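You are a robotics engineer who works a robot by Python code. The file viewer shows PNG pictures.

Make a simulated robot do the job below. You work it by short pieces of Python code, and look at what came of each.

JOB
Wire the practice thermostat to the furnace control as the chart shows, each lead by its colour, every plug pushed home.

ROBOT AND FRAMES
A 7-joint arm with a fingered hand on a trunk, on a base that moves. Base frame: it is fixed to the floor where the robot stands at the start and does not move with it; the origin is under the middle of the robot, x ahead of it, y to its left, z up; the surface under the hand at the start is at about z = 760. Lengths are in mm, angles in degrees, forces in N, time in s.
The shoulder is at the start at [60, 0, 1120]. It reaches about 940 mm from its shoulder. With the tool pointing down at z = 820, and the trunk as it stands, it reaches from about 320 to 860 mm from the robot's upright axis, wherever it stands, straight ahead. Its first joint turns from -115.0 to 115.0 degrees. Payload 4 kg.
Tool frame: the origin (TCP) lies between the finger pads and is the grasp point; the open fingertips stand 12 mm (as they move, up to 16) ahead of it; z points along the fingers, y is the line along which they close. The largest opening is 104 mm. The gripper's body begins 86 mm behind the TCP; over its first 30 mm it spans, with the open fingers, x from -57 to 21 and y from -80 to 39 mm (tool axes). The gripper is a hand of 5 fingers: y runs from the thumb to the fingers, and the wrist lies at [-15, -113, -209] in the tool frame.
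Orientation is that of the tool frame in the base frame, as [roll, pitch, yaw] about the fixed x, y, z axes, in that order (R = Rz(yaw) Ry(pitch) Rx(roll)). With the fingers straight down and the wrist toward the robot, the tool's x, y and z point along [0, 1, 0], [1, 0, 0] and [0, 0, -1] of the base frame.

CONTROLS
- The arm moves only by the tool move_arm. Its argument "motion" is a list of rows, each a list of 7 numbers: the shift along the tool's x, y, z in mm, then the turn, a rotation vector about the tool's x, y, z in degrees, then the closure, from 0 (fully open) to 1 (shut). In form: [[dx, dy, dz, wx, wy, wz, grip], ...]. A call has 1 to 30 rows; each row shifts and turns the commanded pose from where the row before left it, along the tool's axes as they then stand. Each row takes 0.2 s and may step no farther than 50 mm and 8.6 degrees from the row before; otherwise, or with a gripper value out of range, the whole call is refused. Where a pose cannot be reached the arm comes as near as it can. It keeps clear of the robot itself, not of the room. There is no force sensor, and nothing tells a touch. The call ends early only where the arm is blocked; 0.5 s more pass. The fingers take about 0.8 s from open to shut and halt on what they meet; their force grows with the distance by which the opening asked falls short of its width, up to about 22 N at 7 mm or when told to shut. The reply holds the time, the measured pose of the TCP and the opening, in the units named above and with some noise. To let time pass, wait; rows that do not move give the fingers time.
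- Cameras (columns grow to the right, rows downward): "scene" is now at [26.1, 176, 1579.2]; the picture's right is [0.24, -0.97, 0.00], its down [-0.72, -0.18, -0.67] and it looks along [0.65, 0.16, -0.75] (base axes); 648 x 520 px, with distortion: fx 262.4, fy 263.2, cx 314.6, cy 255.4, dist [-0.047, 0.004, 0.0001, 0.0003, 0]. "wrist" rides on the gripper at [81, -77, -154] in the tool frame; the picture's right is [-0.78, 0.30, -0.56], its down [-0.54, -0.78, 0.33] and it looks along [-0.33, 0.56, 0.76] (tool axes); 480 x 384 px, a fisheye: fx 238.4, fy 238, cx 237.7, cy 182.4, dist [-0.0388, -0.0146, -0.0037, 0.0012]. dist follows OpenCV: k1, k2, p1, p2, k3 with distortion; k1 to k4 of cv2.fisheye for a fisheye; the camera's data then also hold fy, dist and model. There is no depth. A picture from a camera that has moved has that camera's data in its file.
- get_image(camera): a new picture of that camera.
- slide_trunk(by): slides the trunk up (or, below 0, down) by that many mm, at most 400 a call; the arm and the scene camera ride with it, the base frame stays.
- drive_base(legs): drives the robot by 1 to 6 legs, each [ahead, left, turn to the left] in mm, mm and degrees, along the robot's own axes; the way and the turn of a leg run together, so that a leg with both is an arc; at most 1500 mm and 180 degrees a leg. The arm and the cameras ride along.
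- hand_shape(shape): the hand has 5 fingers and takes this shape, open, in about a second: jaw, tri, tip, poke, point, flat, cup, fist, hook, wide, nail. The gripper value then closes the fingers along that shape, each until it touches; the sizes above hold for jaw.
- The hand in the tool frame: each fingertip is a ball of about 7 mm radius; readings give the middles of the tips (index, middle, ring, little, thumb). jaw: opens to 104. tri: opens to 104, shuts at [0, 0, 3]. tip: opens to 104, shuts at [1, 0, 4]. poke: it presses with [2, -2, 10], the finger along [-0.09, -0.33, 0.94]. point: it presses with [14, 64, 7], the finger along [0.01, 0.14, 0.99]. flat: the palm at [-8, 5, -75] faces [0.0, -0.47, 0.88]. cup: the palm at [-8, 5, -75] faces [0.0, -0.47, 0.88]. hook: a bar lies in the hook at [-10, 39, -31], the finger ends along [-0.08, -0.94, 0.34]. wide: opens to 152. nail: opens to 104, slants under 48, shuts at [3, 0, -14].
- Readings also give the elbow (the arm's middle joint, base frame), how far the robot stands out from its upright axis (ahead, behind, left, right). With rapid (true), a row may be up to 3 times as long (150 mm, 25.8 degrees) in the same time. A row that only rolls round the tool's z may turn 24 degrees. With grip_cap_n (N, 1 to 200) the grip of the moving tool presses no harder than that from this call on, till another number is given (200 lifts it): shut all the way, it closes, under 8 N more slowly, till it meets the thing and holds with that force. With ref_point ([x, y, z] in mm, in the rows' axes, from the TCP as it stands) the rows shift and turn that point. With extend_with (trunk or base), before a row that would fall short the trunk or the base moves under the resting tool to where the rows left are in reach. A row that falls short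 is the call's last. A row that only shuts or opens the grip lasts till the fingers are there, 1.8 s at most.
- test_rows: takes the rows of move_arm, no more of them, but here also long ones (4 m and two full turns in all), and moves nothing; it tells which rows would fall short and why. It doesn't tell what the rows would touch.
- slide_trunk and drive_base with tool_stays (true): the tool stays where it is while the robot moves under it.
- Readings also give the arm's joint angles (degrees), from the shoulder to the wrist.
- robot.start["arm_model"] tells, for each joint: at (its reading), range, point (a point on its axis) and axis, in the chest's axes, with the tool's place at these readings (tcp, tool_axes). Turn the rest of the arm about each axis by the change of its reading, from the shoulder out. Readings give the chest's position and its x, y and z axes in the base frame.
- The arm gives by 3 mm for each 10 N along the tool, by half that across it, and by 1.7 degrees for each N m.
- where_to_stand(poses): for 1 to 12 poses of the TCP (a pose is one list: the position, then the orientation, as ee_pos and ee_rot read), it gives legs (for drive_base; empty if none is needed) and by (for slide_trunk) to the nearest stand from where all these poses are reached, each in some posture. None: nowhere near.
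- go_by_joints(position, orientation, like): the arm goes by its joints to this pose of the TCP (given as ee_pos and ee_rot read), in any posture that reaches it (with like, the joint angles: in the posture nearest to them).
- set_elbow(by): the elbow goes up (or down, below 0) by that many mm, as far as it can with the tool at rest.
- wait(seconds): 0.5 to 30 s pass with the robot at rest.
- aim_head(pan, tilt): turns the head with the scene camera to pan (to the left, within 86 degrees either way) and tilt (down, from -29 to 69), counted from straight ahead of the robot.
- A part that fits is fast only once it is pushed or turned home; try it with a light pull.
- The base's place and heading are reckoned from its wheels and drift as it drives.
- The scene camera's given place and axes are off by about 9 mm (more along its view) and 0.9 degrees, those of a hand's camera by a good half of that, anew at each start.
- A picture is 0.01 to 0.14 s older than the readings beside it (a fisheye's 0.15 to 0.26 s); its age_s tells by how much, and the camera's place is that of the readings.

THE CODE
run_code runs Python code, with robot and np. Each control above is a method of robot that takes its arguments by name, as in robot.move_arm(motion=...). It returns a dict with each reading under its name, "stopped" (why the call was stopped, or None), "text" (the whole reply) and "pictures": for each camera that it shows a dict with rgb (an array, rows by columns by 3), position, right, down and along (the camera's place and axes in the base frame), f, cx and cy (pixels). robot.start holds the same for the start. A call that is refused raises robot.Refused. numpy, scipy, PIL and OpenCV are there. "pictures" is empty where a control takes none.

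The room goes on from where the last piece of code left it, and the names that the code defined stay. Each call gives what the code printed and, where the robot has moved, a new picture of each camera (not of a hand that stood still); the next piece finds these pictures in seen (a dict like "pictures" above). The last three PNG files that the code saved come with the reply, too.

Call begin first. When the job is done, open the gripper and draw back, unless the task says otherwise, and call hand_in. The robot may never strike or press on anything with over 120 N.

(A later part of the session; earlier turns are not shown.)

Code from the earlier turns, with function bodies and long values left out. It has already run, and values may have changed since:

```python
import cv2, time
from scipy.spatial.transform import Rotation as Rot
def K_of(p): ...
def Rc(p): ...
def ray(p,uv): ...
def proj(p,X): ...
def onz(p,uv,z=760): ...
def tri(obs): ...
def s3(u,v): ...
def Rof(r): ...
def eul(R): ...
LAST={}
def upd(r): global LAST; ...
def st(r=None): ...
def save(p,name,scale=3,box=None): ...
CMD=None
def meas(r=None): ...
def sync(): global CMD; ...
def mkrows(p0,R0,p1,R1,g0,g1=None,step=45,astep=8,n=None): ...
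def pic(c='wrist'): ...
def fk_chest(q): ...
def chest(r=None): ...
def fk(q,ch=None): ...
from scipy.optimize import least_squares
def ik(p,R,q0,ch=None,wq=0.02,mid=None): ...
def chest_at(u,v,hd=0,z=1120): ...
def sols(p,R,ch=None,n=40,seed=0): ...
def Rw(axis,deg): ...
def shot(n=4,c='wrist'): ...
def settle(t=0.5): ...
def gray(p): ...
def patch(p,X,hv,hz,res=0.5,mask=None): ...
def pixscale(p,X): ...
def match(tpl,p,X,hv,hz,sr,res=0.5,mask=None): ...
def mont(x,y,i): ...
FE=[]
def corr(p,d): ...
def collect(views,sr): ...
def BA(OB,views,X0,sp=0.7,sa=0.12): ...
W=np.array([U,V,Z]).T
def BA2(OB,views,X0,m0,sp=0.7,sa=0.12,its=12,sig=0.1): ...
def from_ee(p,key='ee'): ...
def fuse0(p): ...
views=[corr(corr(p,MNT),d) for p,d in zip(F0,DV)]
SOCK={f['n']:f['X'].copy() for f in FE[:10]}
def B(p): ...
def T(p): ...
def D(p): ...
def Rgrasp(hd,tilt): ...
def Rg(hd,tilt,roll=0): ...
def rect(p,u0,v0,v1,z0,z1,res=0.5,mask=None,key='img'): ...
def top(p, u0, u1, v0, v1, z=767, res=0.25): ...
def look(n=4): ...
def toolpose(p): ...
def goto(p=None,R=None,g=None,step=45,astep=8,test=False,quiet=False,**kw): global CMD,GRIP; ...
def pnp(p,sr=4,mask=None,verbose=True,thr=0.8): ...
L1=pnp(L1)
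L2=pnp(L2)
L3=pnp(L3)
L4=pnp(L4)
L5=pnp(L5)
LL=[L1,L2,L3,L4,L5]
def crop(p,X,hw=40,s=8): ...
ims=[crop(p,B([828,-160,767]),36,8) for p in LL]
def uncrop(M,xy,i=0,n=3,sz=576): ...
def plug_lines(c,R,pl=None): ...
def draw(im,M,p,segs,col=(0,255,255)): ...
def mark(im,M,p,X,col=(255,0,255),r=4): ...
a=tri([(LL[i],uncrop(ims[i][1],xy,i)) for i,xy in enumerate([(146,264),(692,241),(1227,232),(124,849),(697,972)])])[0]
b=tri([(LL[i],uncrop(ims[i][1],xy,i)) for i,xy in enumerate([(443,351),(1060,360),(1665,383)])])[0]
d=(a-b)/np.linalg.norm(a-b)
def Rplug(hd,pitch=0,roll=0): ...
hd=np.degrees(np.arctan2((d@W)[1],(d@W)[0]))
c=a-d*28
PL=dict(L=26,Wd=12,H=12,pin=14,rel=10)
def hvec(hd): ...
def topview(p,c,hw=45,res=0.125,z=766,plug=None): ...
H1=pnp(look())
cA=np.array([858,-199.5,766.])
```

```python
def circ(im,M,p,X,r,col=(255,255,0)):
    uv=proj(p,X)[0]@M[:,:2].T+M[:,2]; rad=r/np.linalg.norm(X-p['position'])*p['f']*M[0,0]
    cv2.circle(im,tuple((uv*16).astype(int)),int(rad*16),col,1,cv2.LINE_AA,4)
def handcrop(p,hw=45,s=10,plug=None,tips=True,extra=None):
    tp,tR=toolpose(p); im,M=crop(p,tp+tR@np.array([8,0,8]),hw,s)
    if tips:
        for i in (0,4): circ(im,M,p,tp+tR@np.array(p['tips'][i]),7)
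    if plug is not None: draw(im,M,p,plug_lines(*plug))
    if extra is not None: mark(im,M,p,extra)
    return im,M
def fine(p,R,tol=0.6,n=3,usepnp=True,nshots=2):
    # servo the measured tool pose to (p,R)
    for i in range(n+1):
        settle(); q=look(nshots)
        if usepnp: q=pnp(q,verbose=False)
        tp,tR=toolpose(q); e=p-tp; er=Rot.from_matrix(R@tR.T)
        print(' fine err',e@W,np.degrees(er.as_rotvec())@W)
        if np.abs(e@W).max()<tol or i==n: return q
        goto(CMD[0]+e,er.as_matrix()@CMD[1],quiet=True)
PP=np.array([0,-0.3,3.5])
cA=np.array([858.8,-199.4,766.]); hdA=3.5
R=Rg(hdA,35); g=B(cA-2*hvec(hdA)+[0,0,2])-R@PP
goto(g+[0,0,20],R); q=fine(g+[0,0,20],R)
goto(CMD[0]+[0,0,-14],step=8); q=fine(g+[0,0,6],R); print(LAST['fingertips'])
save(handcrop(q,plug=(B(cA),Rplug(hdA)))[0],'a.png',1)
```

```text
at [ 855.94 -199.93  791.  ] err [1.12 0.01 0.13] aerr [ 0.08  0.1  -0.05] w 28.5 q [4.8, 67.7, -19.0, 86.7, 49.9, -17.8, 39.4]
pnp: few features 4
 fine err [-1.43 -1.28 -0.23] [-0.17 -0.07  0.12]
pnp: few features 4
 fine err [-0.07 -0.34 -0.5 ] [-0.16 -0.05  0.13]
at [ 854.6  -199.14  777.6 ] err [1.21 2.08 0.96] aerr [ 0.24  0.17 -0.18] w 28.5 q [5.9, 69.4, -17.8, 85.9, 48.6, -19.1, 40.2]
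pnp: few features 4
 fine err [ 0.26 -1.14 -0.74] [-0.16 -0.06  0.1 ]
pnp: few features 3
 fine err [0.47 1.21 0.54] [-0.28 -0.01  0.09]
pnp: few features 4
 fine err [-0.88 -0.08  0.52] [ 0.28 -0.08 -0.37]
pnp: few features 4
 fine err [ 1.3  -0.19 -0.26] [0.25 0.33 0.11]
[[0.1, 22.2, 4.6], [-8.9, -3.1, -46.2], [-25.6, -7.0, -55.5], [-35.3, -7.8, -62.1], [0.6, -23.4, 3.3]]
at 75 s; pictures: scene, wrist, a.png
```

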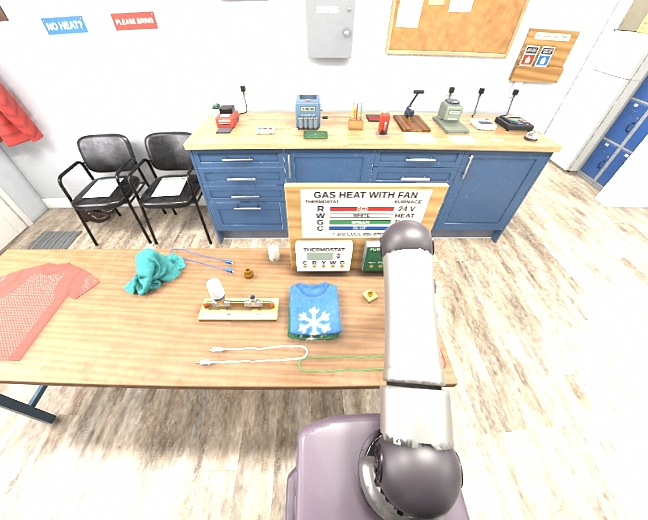

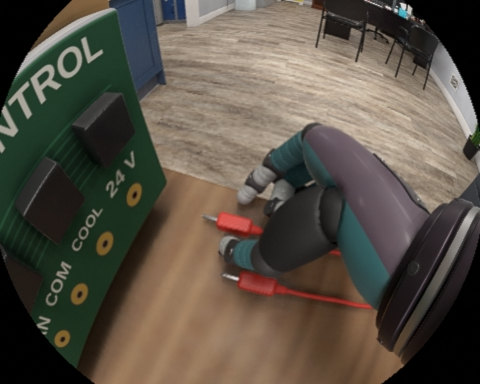

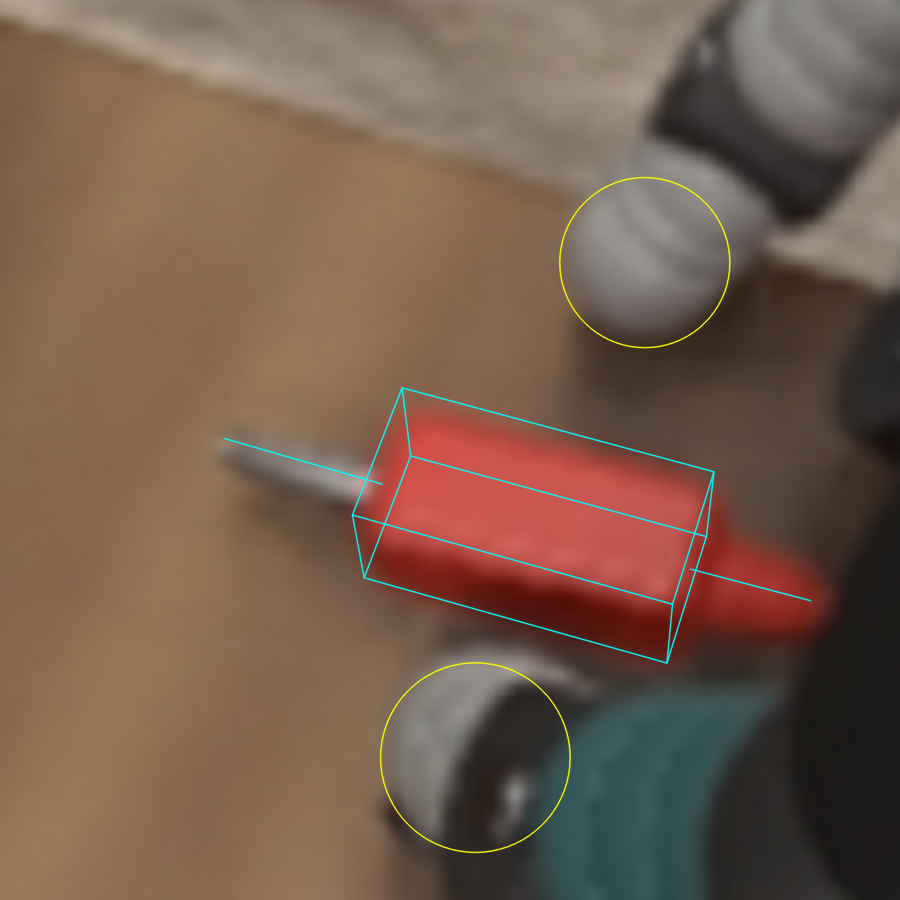

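```python
goto(CMD[0]+[0,0,-6]+D([0.5,0.3,0]),step=3); settle(); G0=look(); print(T(toolpose(G0)[0]),T(g),LAST['fingertips'])
goto(g=0.86,grip_cap_n=6); goto(g=1.0,grip_cap_n=6); settle(); print(LAST['fingertips'],LAST['width']); G1=look()
goto(g=1.0,grip_cap_n=200); settle(1); print(LAST['fingertips'],LAST['width']); G2=look()
save(np.hstack([handcrop(q,40,8,plug=(B(cA),Rplug(hdA)))[0] for q in (G0,G1,G2)]),'a.png',1)
```

```text
at [ 852.79 -199.67  773.2 ] err [-0.95  1.27  2.24] aerr [ 0.19 -0.19 -0.06] w 28.4 q [6.2, 70.2, -17.2, 85.7, 47.9, -20.6, 40.9]
[ 852.86 -199.96  773.11] [ 854.82 -199.94  770.87] [[0.1, 22.2, 4.6], [-8.9, -3.1, -46.2], [-25.6, -7.0, -55.5], [-35.3, -7.8, -62.1], [0.2, -22.4, 3.1]]
at [ 852.4  -199.97  772.1 ] err [-1.35  0.97  1.14] aerr [ 0.1   0.01 -0.12] w 16.1 q [6.3, 70.3, -17.2, 85.6, 47.9, -20.4, 40.9]
at [ 852.4  -199.97  772.2 ] err [-1.35  0.97  1.24] aerr [ 0.1   0.01 -0.12] w 15.1 q [6.2, 70.3, -17.2, 85.6, 47.9, -20.4, 40.9]
[[1.0, 11.0, 2.7], [-7.3, -4.0, -53.3], [-25.2, -6.0, -61.1], [-35.2, -6.7, -65.9], [0.2, -14.2, 1.8]] 14.3
at [ 853.74 -199.62  772.6 ] err [-0.    1.32  1.64] aerr [ 0.1   0.01 -0.12] w 11.5 q [6.2, 70.4, -17.2, 85.4, 48.1, -20.3, 40.8]
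[[0.7, 9.6, 4.3], [-7.8, -2.0, -59.1], [-25.5, -3.8, -65.8], [-37.0, -6.3, -71.4], [1.0, -12.6, 2.0]] 10.6
at 80 s; pictures: scene, wrist, a.png
```

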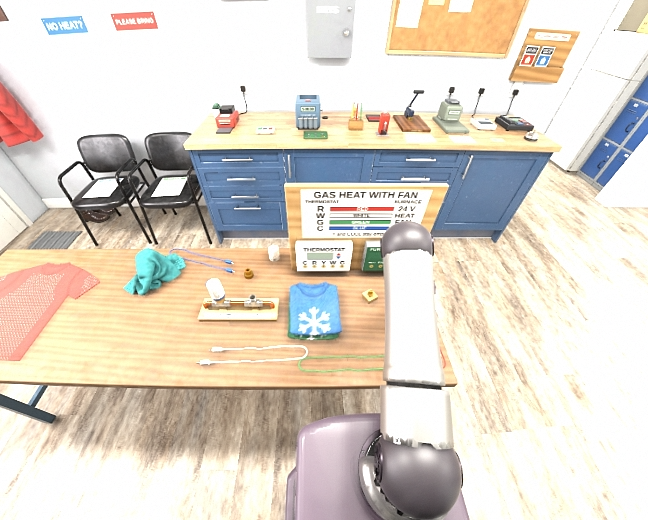

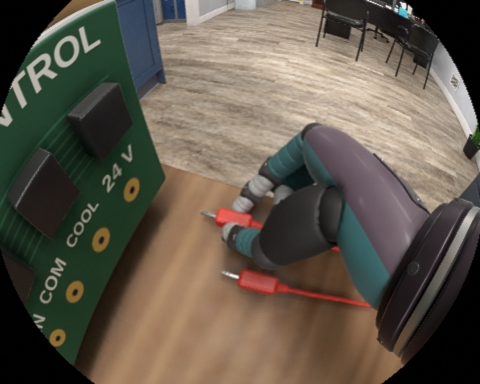

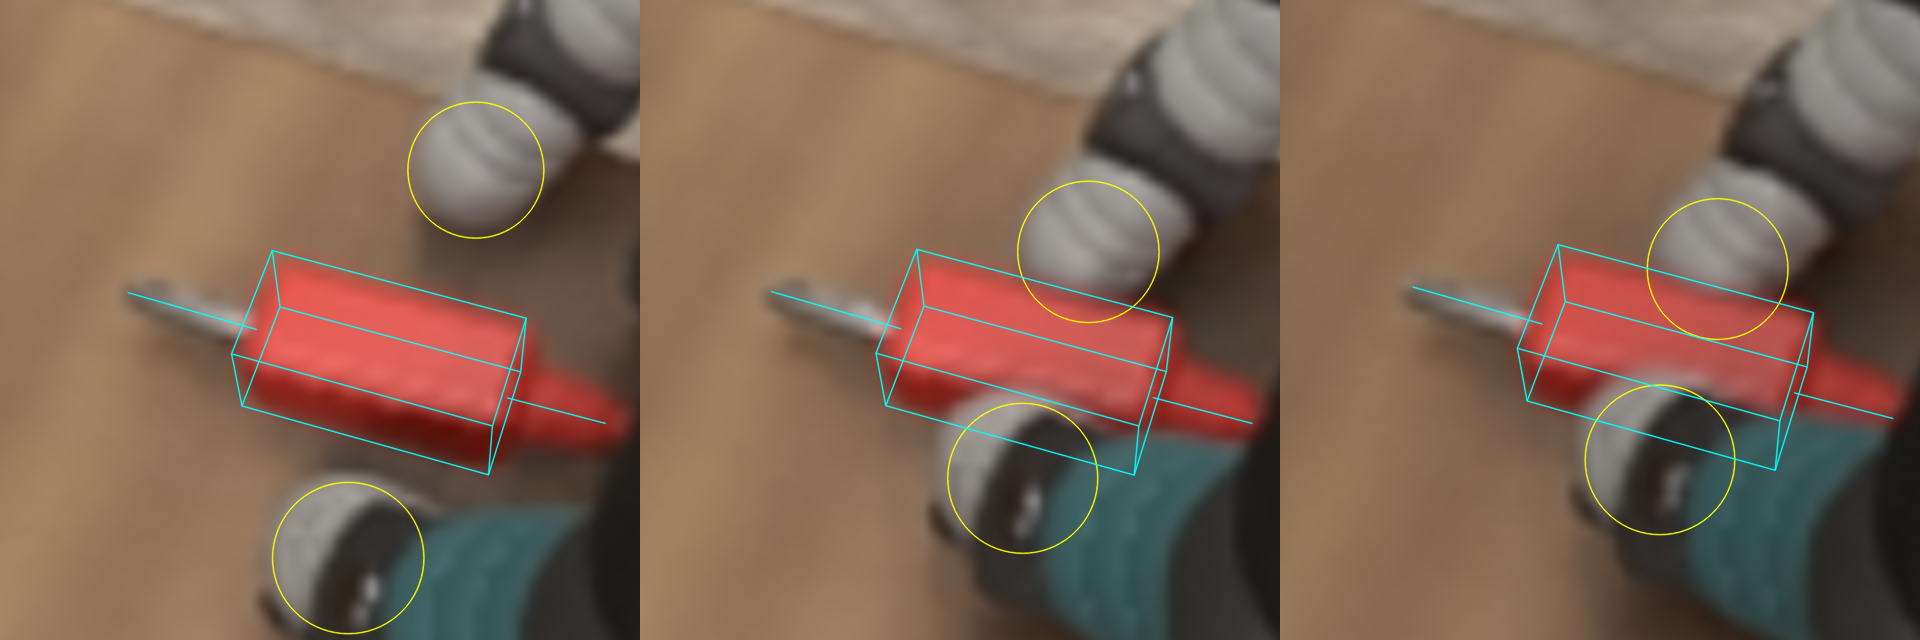

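```python
goto(g=0.8); settle()
for i in range(2):
    goto(CMD[0]+[0,0,-1.5]+D([0.5,0,0])); settle(); q=look(1); print(T(toolpose(q)[0]),LAST['fingertips'])
goto(g=0.86,grip_cap_n=6); goto(g=1.0,grip_cap_n=6); settle()
goto(g=1.0,grip_cap_n=200); settle(1); print(LAST['fingertips'],LAST['width']); G2=look(); print(T(toolpose(G2)[0]))
goto(CMD[0]+[0,0,24],step=8); settle(); G3=look();  print(LAST['fingertips'],LAST['width'])
tp,tR=toolpose(G2); rel=(tR.T@(B(cA)-tp),tR.T@Rplug(hdA)); print(rel[0])
def inhand(p,rel):
    tp,tR=toolpose(p); return tp+tR@rel[0],tR@rel[1]
save(np.hstack([handcrop(q,40,10,plug=inhand(q,rel))[0] for q in (G2,G3)]),'a.png',1)
```

```text
at [ 853.55 -199.57  772.2 ] err [-0.2   1.37  1.24] aerr [ 0.1   0.01 -0.12] w 21.7 q [6.1, 70.4, -17.2, 85.5, 48.1, -20.4, 40.8]
at [ 853.64 -199.6   772.5 ] err [-0.6   1.35  3.04] aerr [ 0.1   0.01 -0.12] w 20.3 q [6.2, 70.4, -17.2, 85.4, 48.1, -20.3, 40.8]
[ 853.96 -200.03  772.23] [[-0.4, 15.7, 4.0], [-7.8, -2.0, -59.1], [-25.5, -3.8, -65.8], [-37.0, -6.3, -71.4], [1.0, -17.8, 2.8]]
at [ 855.14 -199.81  771.4 ] err [0.4  1.13 3.44] aerr [ 0.1   0.01 -0.12] w 23.5 q [6.1, 70.6, -17.3, 85.1, 48.2, -20.2, 40.7]
[ 855.33 -199.56  770.86] [[0.8, 11.2, 3.1], [-9.4, -4.2, -53.6], [-25.5, -7.0, -62.0], [-36.2, -7.2, -67.5], [2.6, -15.2, 1.4]]
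at [ 855.28 -200.06  771.  ] err [0.54 0.89 3.04] aerr [ 0.27 -0.18 -0.1 ] w 14.1 q [6.2, 70.6, -17.2, 85.0, 48.2, -20.2, 40.8]
at [ 855.45 -200.21  771.1 ] err [0.7  0.74 3.14] aerr [ 0.11 -0.19 -0.12] w 13.8 q [6.2, 70.7, -17.3, 85.0, 48.2, -20.2, 40.7]
at [ 855.57 -199.41  771.  ] err [0.82 1.53 3.04] aerr [ 0.27 -0.18 -0.1 ] w 10.5 q [6.2, 70.6, -17.2, 85.0, 48.2, -20.2, 40.8]
[[2.4, 8.0, 3.4], [-8.5, -2.1, -59.1], [-24.2, -5.8, -65.5], [-37.1, -5.8, -69.1], [1.2, -12.9, 2.9]] 10.5
[ 855.37 -199.12  770.91]
at [ 854.5  -199.52  792.5 ] err [-0.25  1.42  0.54] aerr [ 0.19 -0.09 -0.16] w 9.6 q [5.2, 67.5, -18.5, 87.0, 49.4, -18.7, 39.4]
[[0.4, 7.5, 3.9], [-6.8, -2.2, -60.1], [-25.6, -4.1, -65.7], [-36.9, -4.3, -71.4], [0.6, -15.0, 2.9]] 9.8
[-0.07  0.46  5.98]
at 90 s; pictures: scene, wrist, a.png
```

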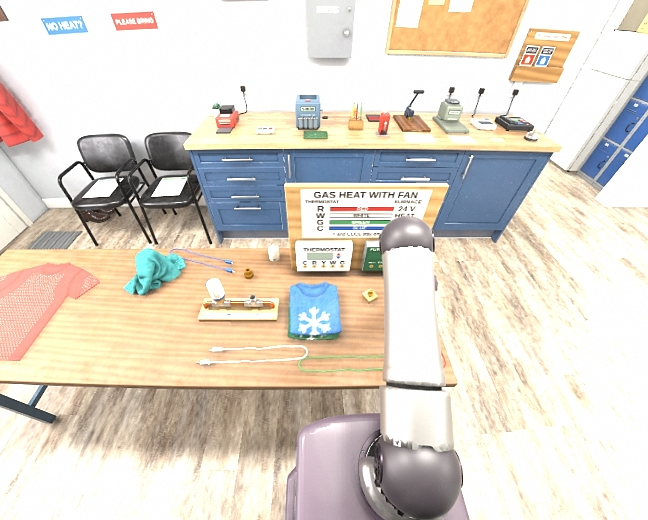

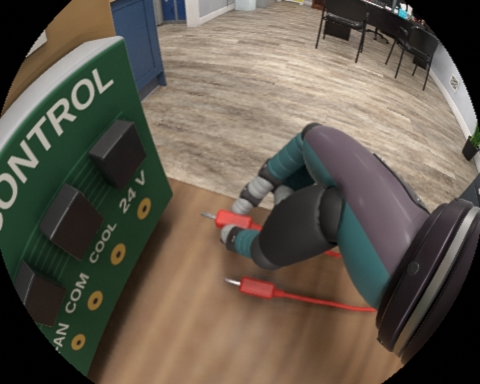

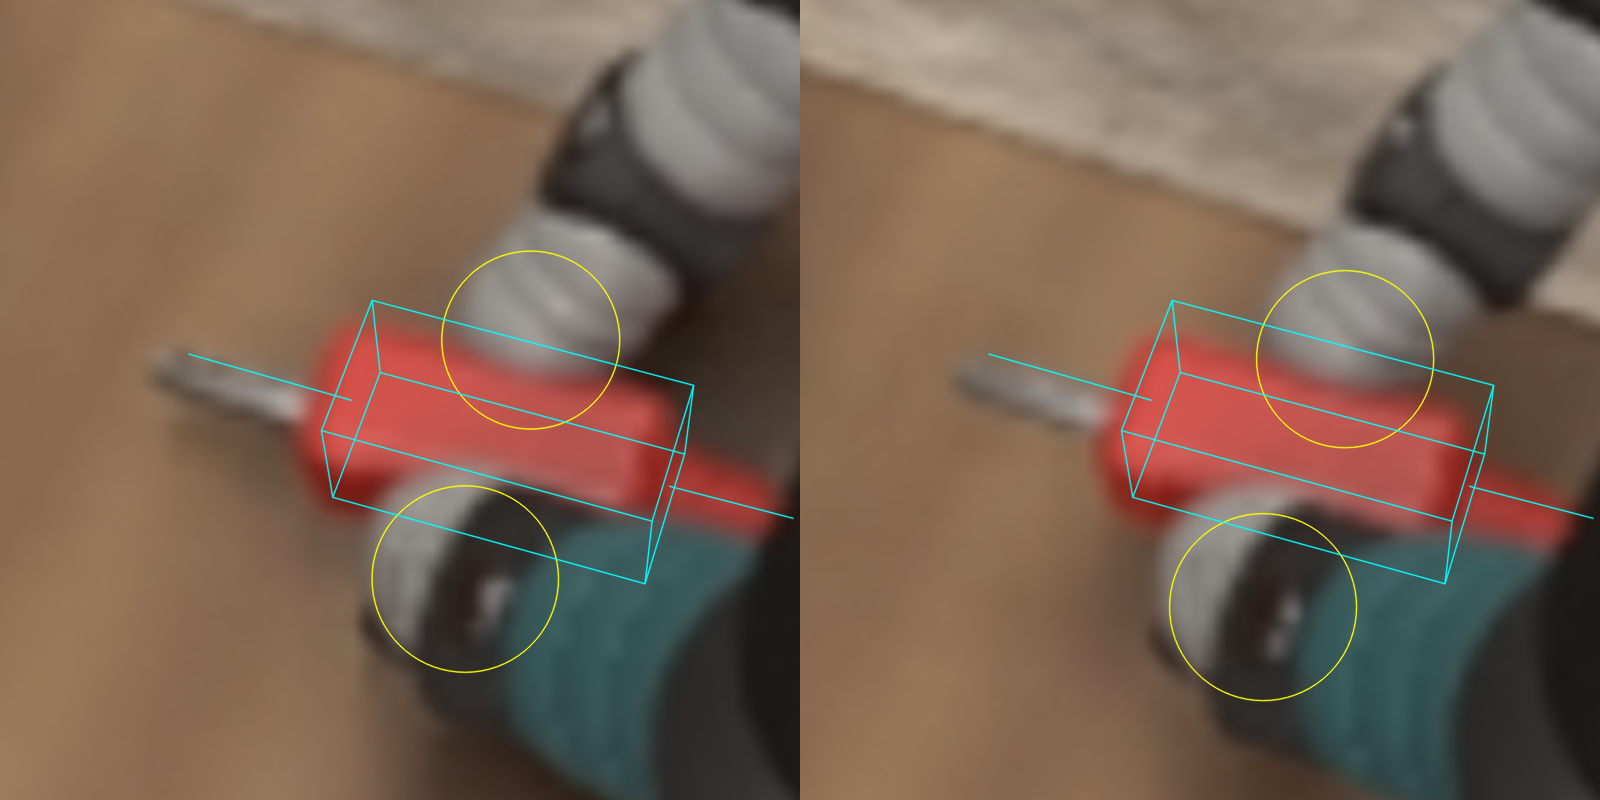

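```python
from scipy.spatial import ConvexHull
from scipy.special import ndtr
def sd_hull(pts,px):
    h=pts[ConvexHull(pts).vertices]; a=h; e=np.roll(h,-1,0)-h
    w=px[:,None,:]-a[None]; t=np.clip((w*e).sum(-1)/np.maximum((e*e).sum(-1),1e-12),0,1)
    d=np.linalg.norm(w-t[...,None]*e,axis=-1).min(1)
    ins=(e[None,:,0]*w[...,1]-e[None,:,1]*w[...,0]>=0).all(1)
    return np.where(ins,-d,d)
SH=dict(L=26.,Wd=12.,H=12.,r=1.8,r0=3.8,r1=2.8,rel=10.,grow=0.)
ANG=np.linspace(0,2*np.pi,12,endpoint=False)
def plug_sd(p,c,R,px,sh=None):
    sh=sh or SH; sc=p['f']/np.linalg.norm(c-p['position'])
    a,b,h=sh['L']/2-sh['r'],sh['Wd']/2-sh['r'],sh['H']/2-sh['r']
    box=np.array([[i*a,j*b,k*h] for i in(-1,1) for j in(-1,1) for k in(-1,1)])
    d1=sd_hull(proj(p,c+box@R.T),px)-sh['r']*sc
    cone=np.r_[np.c_[0*ANG-sh['L']/2,sh['r0']*np.cos(ANG),sh['r0']*np.sin(ANG)],np.c_[0*ANG-sh['L']/2-sh['rel'],sh['r1']*np.cos(ANG),sh['r1']*np.sin(ANG)]]
    d2=sd_hull(proj(p,c+cone@R.T),px)
    return np.minimum(d1,d2)-sh['grow']
def seg_d(px,a,b):
    e=b-a; t=np.clip(((px-a)@e)/(e@e),0,1); return np.linalg.norm(px-a-t[:,None]*e,axis=1)
def colour(p,col):
    r,g,b=[p['img'][...,i] for i in range(3)]; s=r+g+b+40
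    if col=='red': return (r-g)/s
    if col=='green': return (g-r)/s
    if col=='blue': return (b-r)/s
    if col=='white': return b/255.
def fingerfree(p,px,tipsmask=True):
    tp,tR=toolpose(p); ok=np.ones(len(px),bool); sc=p['f']/185
    if tipsmask:
        ti=proj(p,tp+tR@np.array(p['tips'][0]))[0]; tt=proj(p,tp+tR@np.array(p['tips'][4]))[0]
        ok&=seg_d(px,tt+[0.5,-1.5],tt+[30,5])>11.5
        ok&=~((px[:,0]>tt[0]+8)&(px[:,1]>tt[1]-9))
        if p['w']<20: ok&=px[:,0]<259
    return ok
def prep(p,c,R,col,tipsmask=True,band=3.5):
    cc=proj(p,c)[0].astype(int); gy,gx=np.mgrid[max(cc[1]-35,0):min(cc[1]+36,384),max(cc[0]-40,0):min(cc[0]+41,480)]; px=np.c_[gx.ravel(),gy.ravel()].astype(float)
    d=plug_sd(p,c,R,px); ok=(np.abs(d)<band)&fingerfree(p,px,tipsmask)
    rear=proj(p,[c-R[:,0]*20,c]); e=rear[0]-rear[1]; ok&=((px-rear[0])@e<0)
    if col=='white':
        pn=proj(p,[c+R[:,0]*13,c+R[:,0]*27]); ok&=seg_d(px,pn[0],pn[1])>3.5
    px=px[ok]; d=d[ok]; val=colour(p,col)[px[:,1].astype(int),px[:,0].astype(int)]
    # local inside and outside levels
    wgt=np.exp(-((px[:,None]-px[None])**2).sum(-1)/(2*2.5**2))
    wi=wgt*(d<-1.2)[None]; wo=wgt*(d>1.5)[None]
    fi=(wi@val+1e-3*np.median(val[d<-1.2]))/(wi.sum(1)+1e-3); fo=(wo@val+1e-3*np.median(val[d>1.5]))/(wo.sum(1)+1e-3)
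    return px,val,fi,fo
def sil_res(p,c,R,pr,sh=None,sig=0.85):
    px,val,fi,fo=pr; m=ndtr(-plug_sd(p,c,R,px,sh)/sig)
    return (fo+(fi-fo)*m-val)/np.median(np.abs(fi-fo))
cB=np.array([826.4,-159.0,766.]); hdB=3.5
data=[(L1,0,False),(L2,0,False),(L3,0,False),(L1,1,False),(L2,1,False),(L3,1,False),(G0,1,True),(G0,0,False)][:7]
cs=[cB,cA]; keys=['L','Wd','H','r','r0','r1']
x=np.r_[[SH[k] for k in keys],3.5,3.5,np.zeros(2*len(data))]
for rep in range(3):
    def un(x,i):
        p,k,_=data[i]; return B(cs[k])+Rc(p)[:,:2]@x[8+2*i:10+2*i],Rplug(x[6+k])
    prs=[prep(data[i][0],*un(x,i),'red',data[i][2]) for i in range(len(data))]
    s=least_squares(lambda x: np.concatenate([sil_res(data[i][0],*un(x,i),prs[i],{**SH,**dict(zip(keys,x))}) for i in range(len(data))]),x,loss='soft_l1',f_scale=.1,diff_step=None,max_nfev=15)
    x=s.x; print(x,np.sqrt((s.fun**2).mean()))
```

```text
[29.   13.44 13.38  4.28  4.33  2.51  3.06  3.15  0.35  0.15  0.84  0.1   0.48 -0.01  0.18  0.28  0.69  0.1   0.31 -0.06  0.89 -0.1 ] 0.07917314336769607
[28.96 13.43 13.4   4.28  4.35  2.56  2.92  3.02  0.39  0.17  0.95  0.13  0.58 -0.01  0.21  0.31  0.81  0.14  0.41 -0.09  1.04 -0.12] 0.07749551414152629
[28.99 13.42 13.47  4.33  4.36  2.53  2.91  2.99  0.39  0.17  0.98  0.13  0.6  -0.01  0.22  0.32  0.86  0.15  0.42 -0.1   1.09 -0.12] 0.07680988008939534
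at 90 s; pictures: none, as the robot has not moved
```

```python
SH.update(dict(zip(keys,x[:6]))); TIP=27.6
for v in (-96.6,-132.6,-168.6):
    f=dict(n='f',X=np.array([911.75,v,847.]),h=(17,9),ref=1); f['tpl']=patch(views[1],f['X'],*f['h'])[0]; FE.append(f)
def pnp(p,sr=3,mask=None,verbose=True,thr=0.8,sp=0.7,sa=0.12,nmin=3):
    gray(p); q=p; pw=np.array([1/sp]*3+[1/sa]*3); x=np.zeros(6)
    for rep in range(2):
        ob=[]
        for f in FE:
            c=(B(f['X'])-q['position'])@Rc(q)
            if c[2]<0 or pixscale(q,f['X'])<0.2: continue
            m=match(f['tpl'],q,f['X'],*f['h'],sr if rep==0 else 2,mask=mask)
            if m and m[1]>thr: ob.append([*B(f['X']),*m[0]])
        ob=np.array(ob)
        if len(ob)<nmin:
            if verbose: print('pnp: few features',len(ob))
            return p
        fun=lambda d: np.r_[(proj(corr(p,d),ob[:,:3])-ob[:,3:]).ravel()/.08,d*pw]
        s=least_squares(fun,x,loss='soft_l1'); s=least_squares(fun,s.x,loss='cauchy',f_scale=2.5); x=s.x
        q=corr(p,x)
    q['npnp']=len(ob)
    if verbose: print('pnp n',len(ob),'med px',round(float(np.median(np.abs(s.fun[:-6]))*.08),3),'tcp shift',(toolpose(q)[0]-toolpose(p)[0])@W,'rot',x[3:])
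    return q
def fit_table(p,c,hd,col,tipsmask=True,reps=4):
    x=np.array([c[0],c[1],hd,0.])
    for rep in range(reps):
        pr=prep(p,B([x[0],x[1],766]),Rplug(x[2]),col,tipsmask,band=6 if rep<2 else 3.5)
        s=least_squares(lambda x: np.r_[sil_res(p,B([x[0],x[1],766]),Rplug(x[2]),pr,{**SH,'grow':x[3]}),x[3]*.3],x,loss='soft_l1',f_scale=.1,max_nfev=12); x=s.x
    print('table fit',x,'rms',np.sqrt((s.fun**2).mean()).round(3))
    return np.array([x[0],x[1],766.]),x[2]
def torel(p,c,R):
    tp,tR=toolpose(p); return tR.T@(c-tp),tR.T@R
def vary(rel,x):
    # x: along pin, sideways (left), up; then roll, pitch, yaw, in the plug's own axes
    return rel[0]+rel[1]@x[:3],rel[1]@Rot.from_rotvec(np.radians(x[3:6])).as_matrix()
def fit_hand(p,rel,col,sd=(1,2,.4,2,2,1.5),reps=3,verbose=True):
    x=np.zeros(7); pw=np.r_[0.35/np.array(sd),.3]
    for rep in range(reps):
        pr=prep(p,*inhand(p,vary(rel,x)),col,band=5 if rep<1 else 3.5)
        s=least_squares(lambda x: np.r_[sil_res(p,*inhand(p,vary(rel,x)),pr,{**SH,'grow':x[6]}),x*pw*.5],x,loss='soft_l1',f_scale=.15,max_nfev=12); x=s.x
    if verbose: print('hand fit',x,'rms',np.sqrt((s.fun**2).mean()).round(3))
    return vary(rel,x)
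PL=dict(L=27,Wd=12,H=12,pin=TIP-13.5,rel=10)
G2=pnp(G2); G3=pnp(G3)
c,hd=fit_table(G2,cA+[2,1,0],3.5,'red'); rel0=torel(G2,B(c),Rplug(hd)); print(rel0[0])
rel=fit_hand(G3,rel0,'red'); print(rel[0],rel[1][:,0])
save(np.hstack([handcrop(G2,40,10,plug=inhand(G2,rel0))[0],handcrop(G3,40,10,plug=inhand(G3,rel))[0]]),'a.png',1)
```

```text
pnp n 4 med px 0.03 tcp shift [ 0.16 -0.39  0.52] rot [-0.  0. -0.]
pnp n 7 med px 0.02 tcp shift [0.99 0.26 0.63] rot [ 0.06 -0.04 -0.03]
table fit [ 860.1  -198.8     4.27    0.21] rms 0.115
[ 0.6  -0.46  7.09]
hand fit [-0.32  1.12  0.06 -1.35 -0.74 -0.81  0.14] rms 0.092
[ 0.36 -1.57  6.85] [ 0.82 -0.    0.57]
at 90 s; pictures: a.png
```

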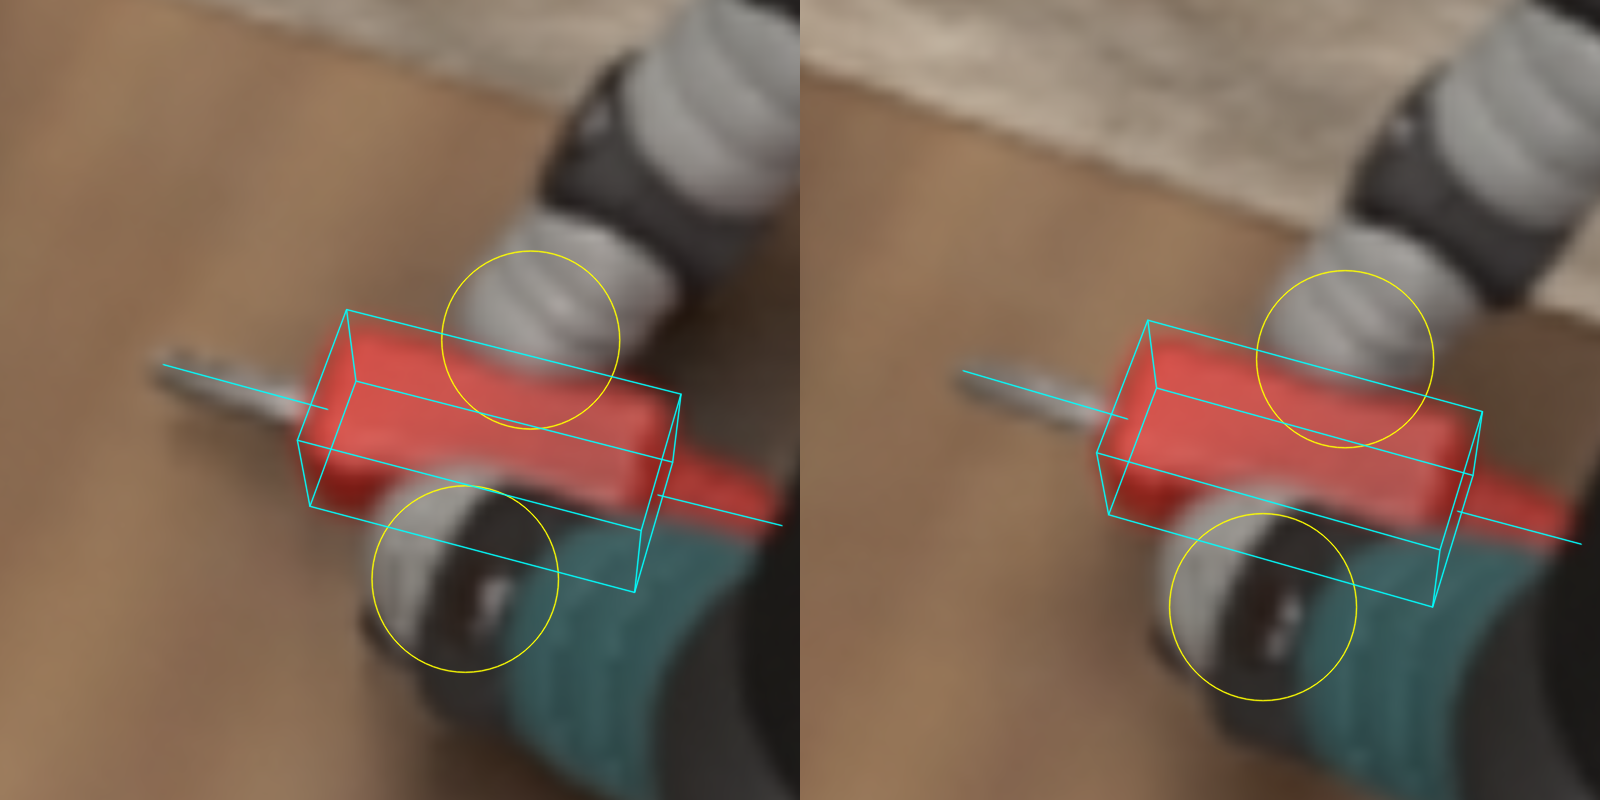

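```python
def pose_for(rel,sock,gap,off=(0,0),pitch=0,roll=0,hd=0):
    Rp=Rplug(hd,pitch,roll); tR=Rp@rel[1].T
    c=B(SOCK[sock]+np.array([-gap,off[0],off[1]]))-Rp[:,0]*TIP
    return c-tR@rel[0],tR
def report(p,rel,sock):
    c,R=inhand(p,rel); t=T(c+R[:,0]*TIP)-SOCK[sock]; d=R[:,0]@W
    print('tip-socket (u,v,z)',t,'yaw %.1f pitch %.1f'%(np.degrees(np.arctan2(d[1],d[0])),np.degrees(np.arcsin(d[2]))),'w',p['w'],'tips',p['tips'][0],p['tips'][4]); return t
def sockcrop(p,rel,sock,hw=36,s=12,overlay=True):
    c,R=inhand(p,rel); im,M=crop(p,c+R[:,0]*16,hw,s)
    if overlay:
        draw(im,M,p,plug_lines(c,R))
        S=SOCK[sock]; a=np.linspace(0,2*np.pi,25); ring=B(S+np.c_[0*a,8*np.cos(a),8*np.sin(a)])
        draw(im,M,p,np.stack([ring[:-1],ring[1:]],1),(255,0,255)); draw(im,M,p,[B(np.array([S,S-[30,0,0]]))],(255,255,0))
    return im,M
p,R=pose_for(rel,'24V',25); goto(p,R,step=20)
p,R=pose_for(rel,'24V',12); goto(p,R,step=10); settle()
I1=pnp(look(6)); rel=fit_hand(I1,rel,'red'); report(I1,rel,'24V')
save(np.hstack([sockcrop(I1,rel,'24V',overlay=o)[0] for o in (0,1)]),'a.png',1)
```

```text
at [ 855.35 -170.26  832.  ] err [0.5  0.01 1.16] aerr [ 0.12 -0.03 -0.14] w 10.5 q [-7.4, 64.5, -30.4, 90.4, 70.5, -10.2, 30.7]
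at [ 867.62 -170.6   831.7 ] err [-0.23 -0.32  0.86] aerr [ 0.12 -0.03 -0.04] w 10.5 q [-11.4, 68.1, -37.1, 87.4, 81.6, -4.8, 24.7]
pnp n 10 med px 0.029 tcp shift [ 0.97  0.6  -0.12] rot [-0.03 -0.03 -0.07]
hand fit [ 0.04 -0.15  0.04  0.16 -0.25 -0.45  0.02] rms 0.079
tip-socket (u,v,z) [-11.56  -0.07   1.51] yaw -0.5 pitch 0.3 w 10.5 tips [0.4, 7.5, 3.9] [1.5, -14.2, 3.8]
at 93 s; pictures: scene, wrist, a.png
```

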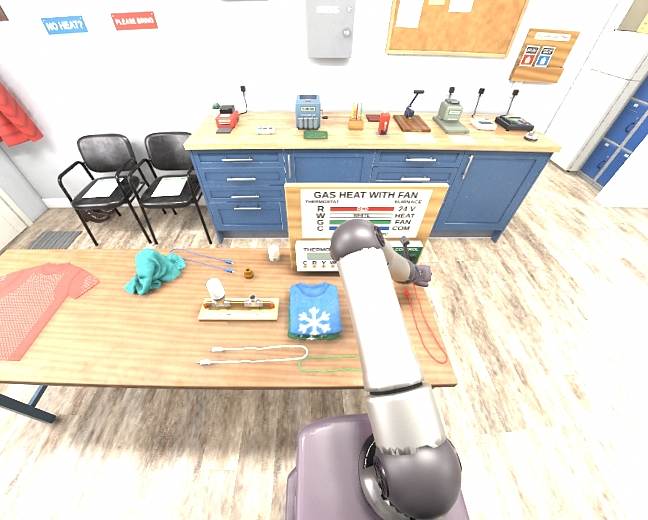

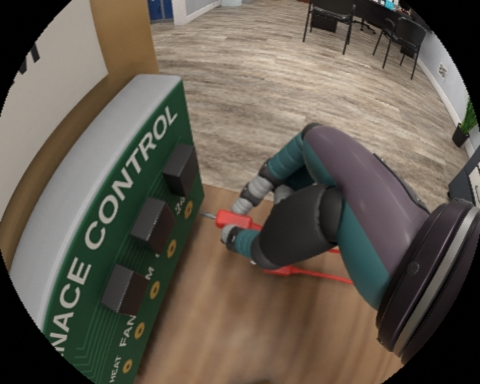

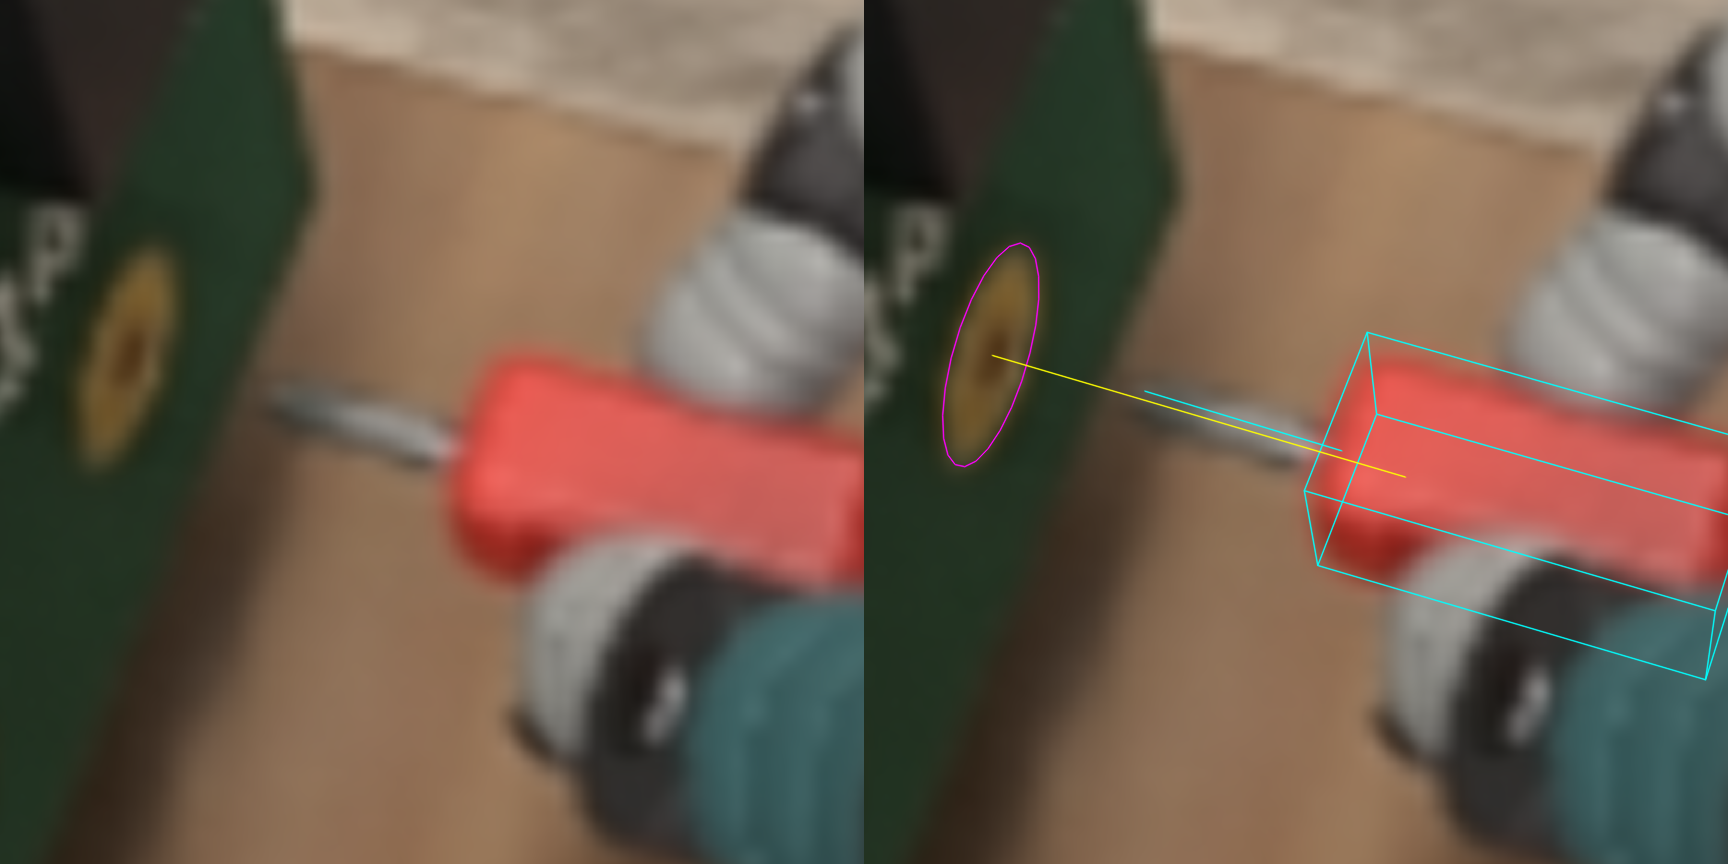

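```python
BIAS=np.array([0,0.5,0])
def approach(sock,col,gap,n=3,tol=0.45,refit=True,gain=1.0):
    global rel
    for i in range(n+1):
        settle(); q=pnp(look(4),verbose=False)
        if refit: r2=fit_hand(q,rel,col,sd=(.5,1,.2,1,1,1),verbose=False)
        else: r2=rel
        print('n',q.get('npnp'),end=' '); t=report(q,r2,sock)+BIAS
        e=np.array([-gap,0,0])-t
        if (np.abs(e[1:]).max()<tol and abs(e[0])<1.2) or i==n: return q,r2
        goto(CMD[0]+D(e*np.array([1,gain,gain])),step=5,quiet=True)
q,r2=approach('24V','red',3)
save(np.hstack([sockcrop(q,r2,'24V',overlay=o)[0] for o in (0,1)]),'a.png',1)
```

```text
n 10 tip-socket (u,v,z) [-11.58  -0.13   1.56] yaw -0.6 pitch 0.3 w 10.5 tips [0.4, 7.5, 3.9] [1.5, -14.2, 3.8]
n 9 tip-socket (u,v,z) [-4.43 -1.08 -1.17] yaw -0.6 pitch 0.3 w 10.5 tips [0.4, 7.5, 3.9] [1.5, -14.2, 3.8]
n 9 tip-socket (u,v,z) [-1.99  0.32  0.43] yaw -0.6 pitch 0.4 w 10.5 tips [0.4, 7.5, 3.9] [1.5, -14.2, 3.8]
n 9 tip-socket (u,v,z) [-2.79 -0.22 -0.24] yaw -0.7 pitch 0.5 w 10.5 tips [0.4, 7.5, 3.9] [1.5, -14.2, 3.8]
at 97 s; pictures: scene, wrist, a.png
```

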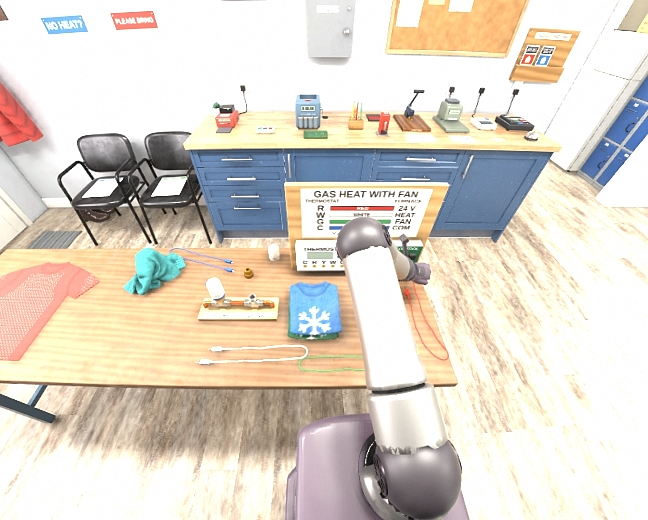

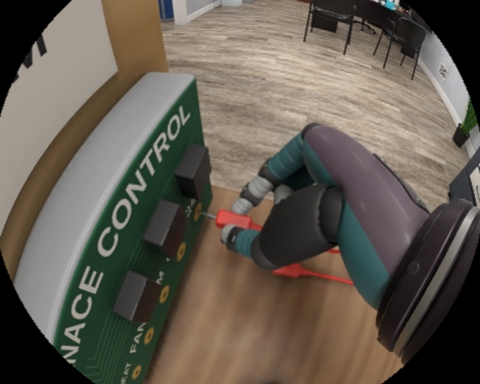

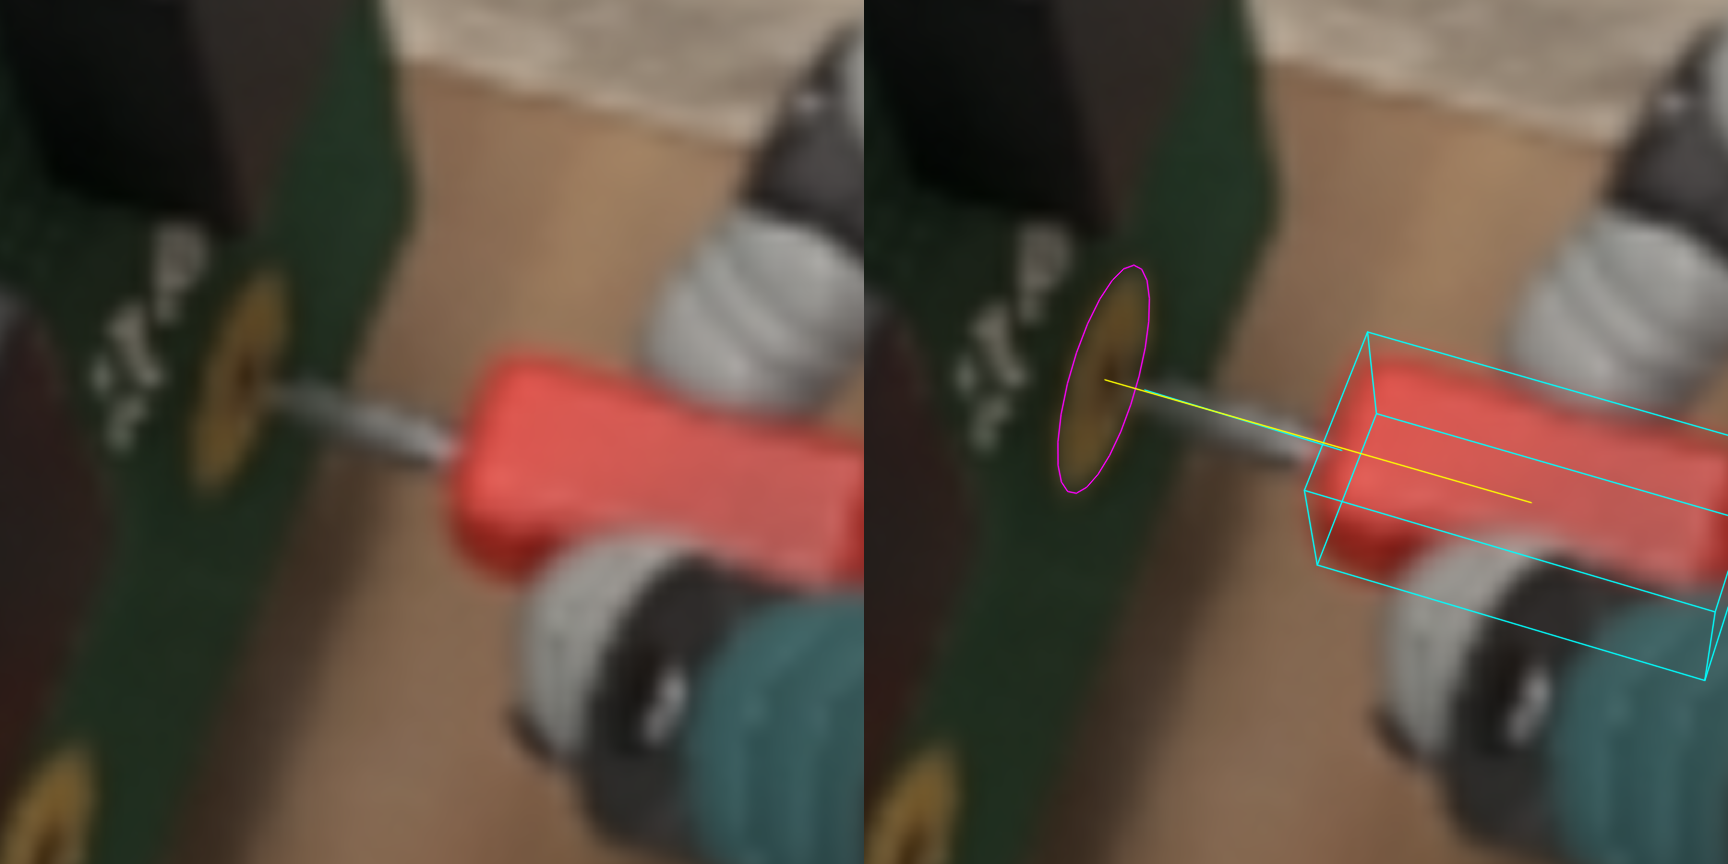

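```python
rel=r2
def push(sock,col,steps,refit=True):
    out=[]
    for s in steps:
        s=np.array([s,0,0]) if np.isscalar(s) else np.array(s)
        goto(CMD[0]+D(s),step=3,quiet=True); settle(); q=pnp(look(4),verbose=False)
        r2=fit_hand(q,rel,col,sd=(2,2,.5,2,3,3),verbose=False) if refit else rel
        print('lag',((CMD[0]-toolpose(q)[0])@W).round(1),'slip',(rel[1].T@(r2[0]-rel[0])).round(1),end=' '); report(q,r2,sock); out.append((q,r2))
    return out
def strip(out,sock,name='a.png',hw=30,s=8):
    a=[sockcrop(q,r,sock,hw,s,overlay=False)[0] for q,r in out]; b=[sockcrop(q,r,sock,hw,s)[0] for q,r in out]
    save(np.vstack([np.hstack(a),np.hstack(b)]),name,1)
out=push('24V','red',[3,3,3]); strip(out,'24V')
```

```text
lag [ 0.3 -0.1 -0.3] slip [0.  0.1 0.1] tip-socket (u,v,z) [-0.24 -0.73  0.3 ] yaw -0.4 pitch 1.3 w 10.5 tips [0.4, 7.5, 3.9] [1.5, -14.2, 3.8]
lag [-0.4 -0.6 -0.3] slip [-0.2 -0.   0. ] tip-socket (u,v,z) [ 3.24 -0.47  0.51] yaw -0.6 pitch 2.0 w 10.9 tips [0.4, 7.5, 3.9] [1.5, -14.2, 3.8]
lag [-0.1 -1.1 -1. ] slip [-0.  -0.1  0.2] tip-socket (u,v,z) [ 6.11 -0.08  1.01] yaw -0.6 pitch 1.2 w 8.7 tips [0.4, 7.5, 3.9] [1.0, -13.1, 3.1]
at 101 s; pictures: scene, wrist, a.png
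```

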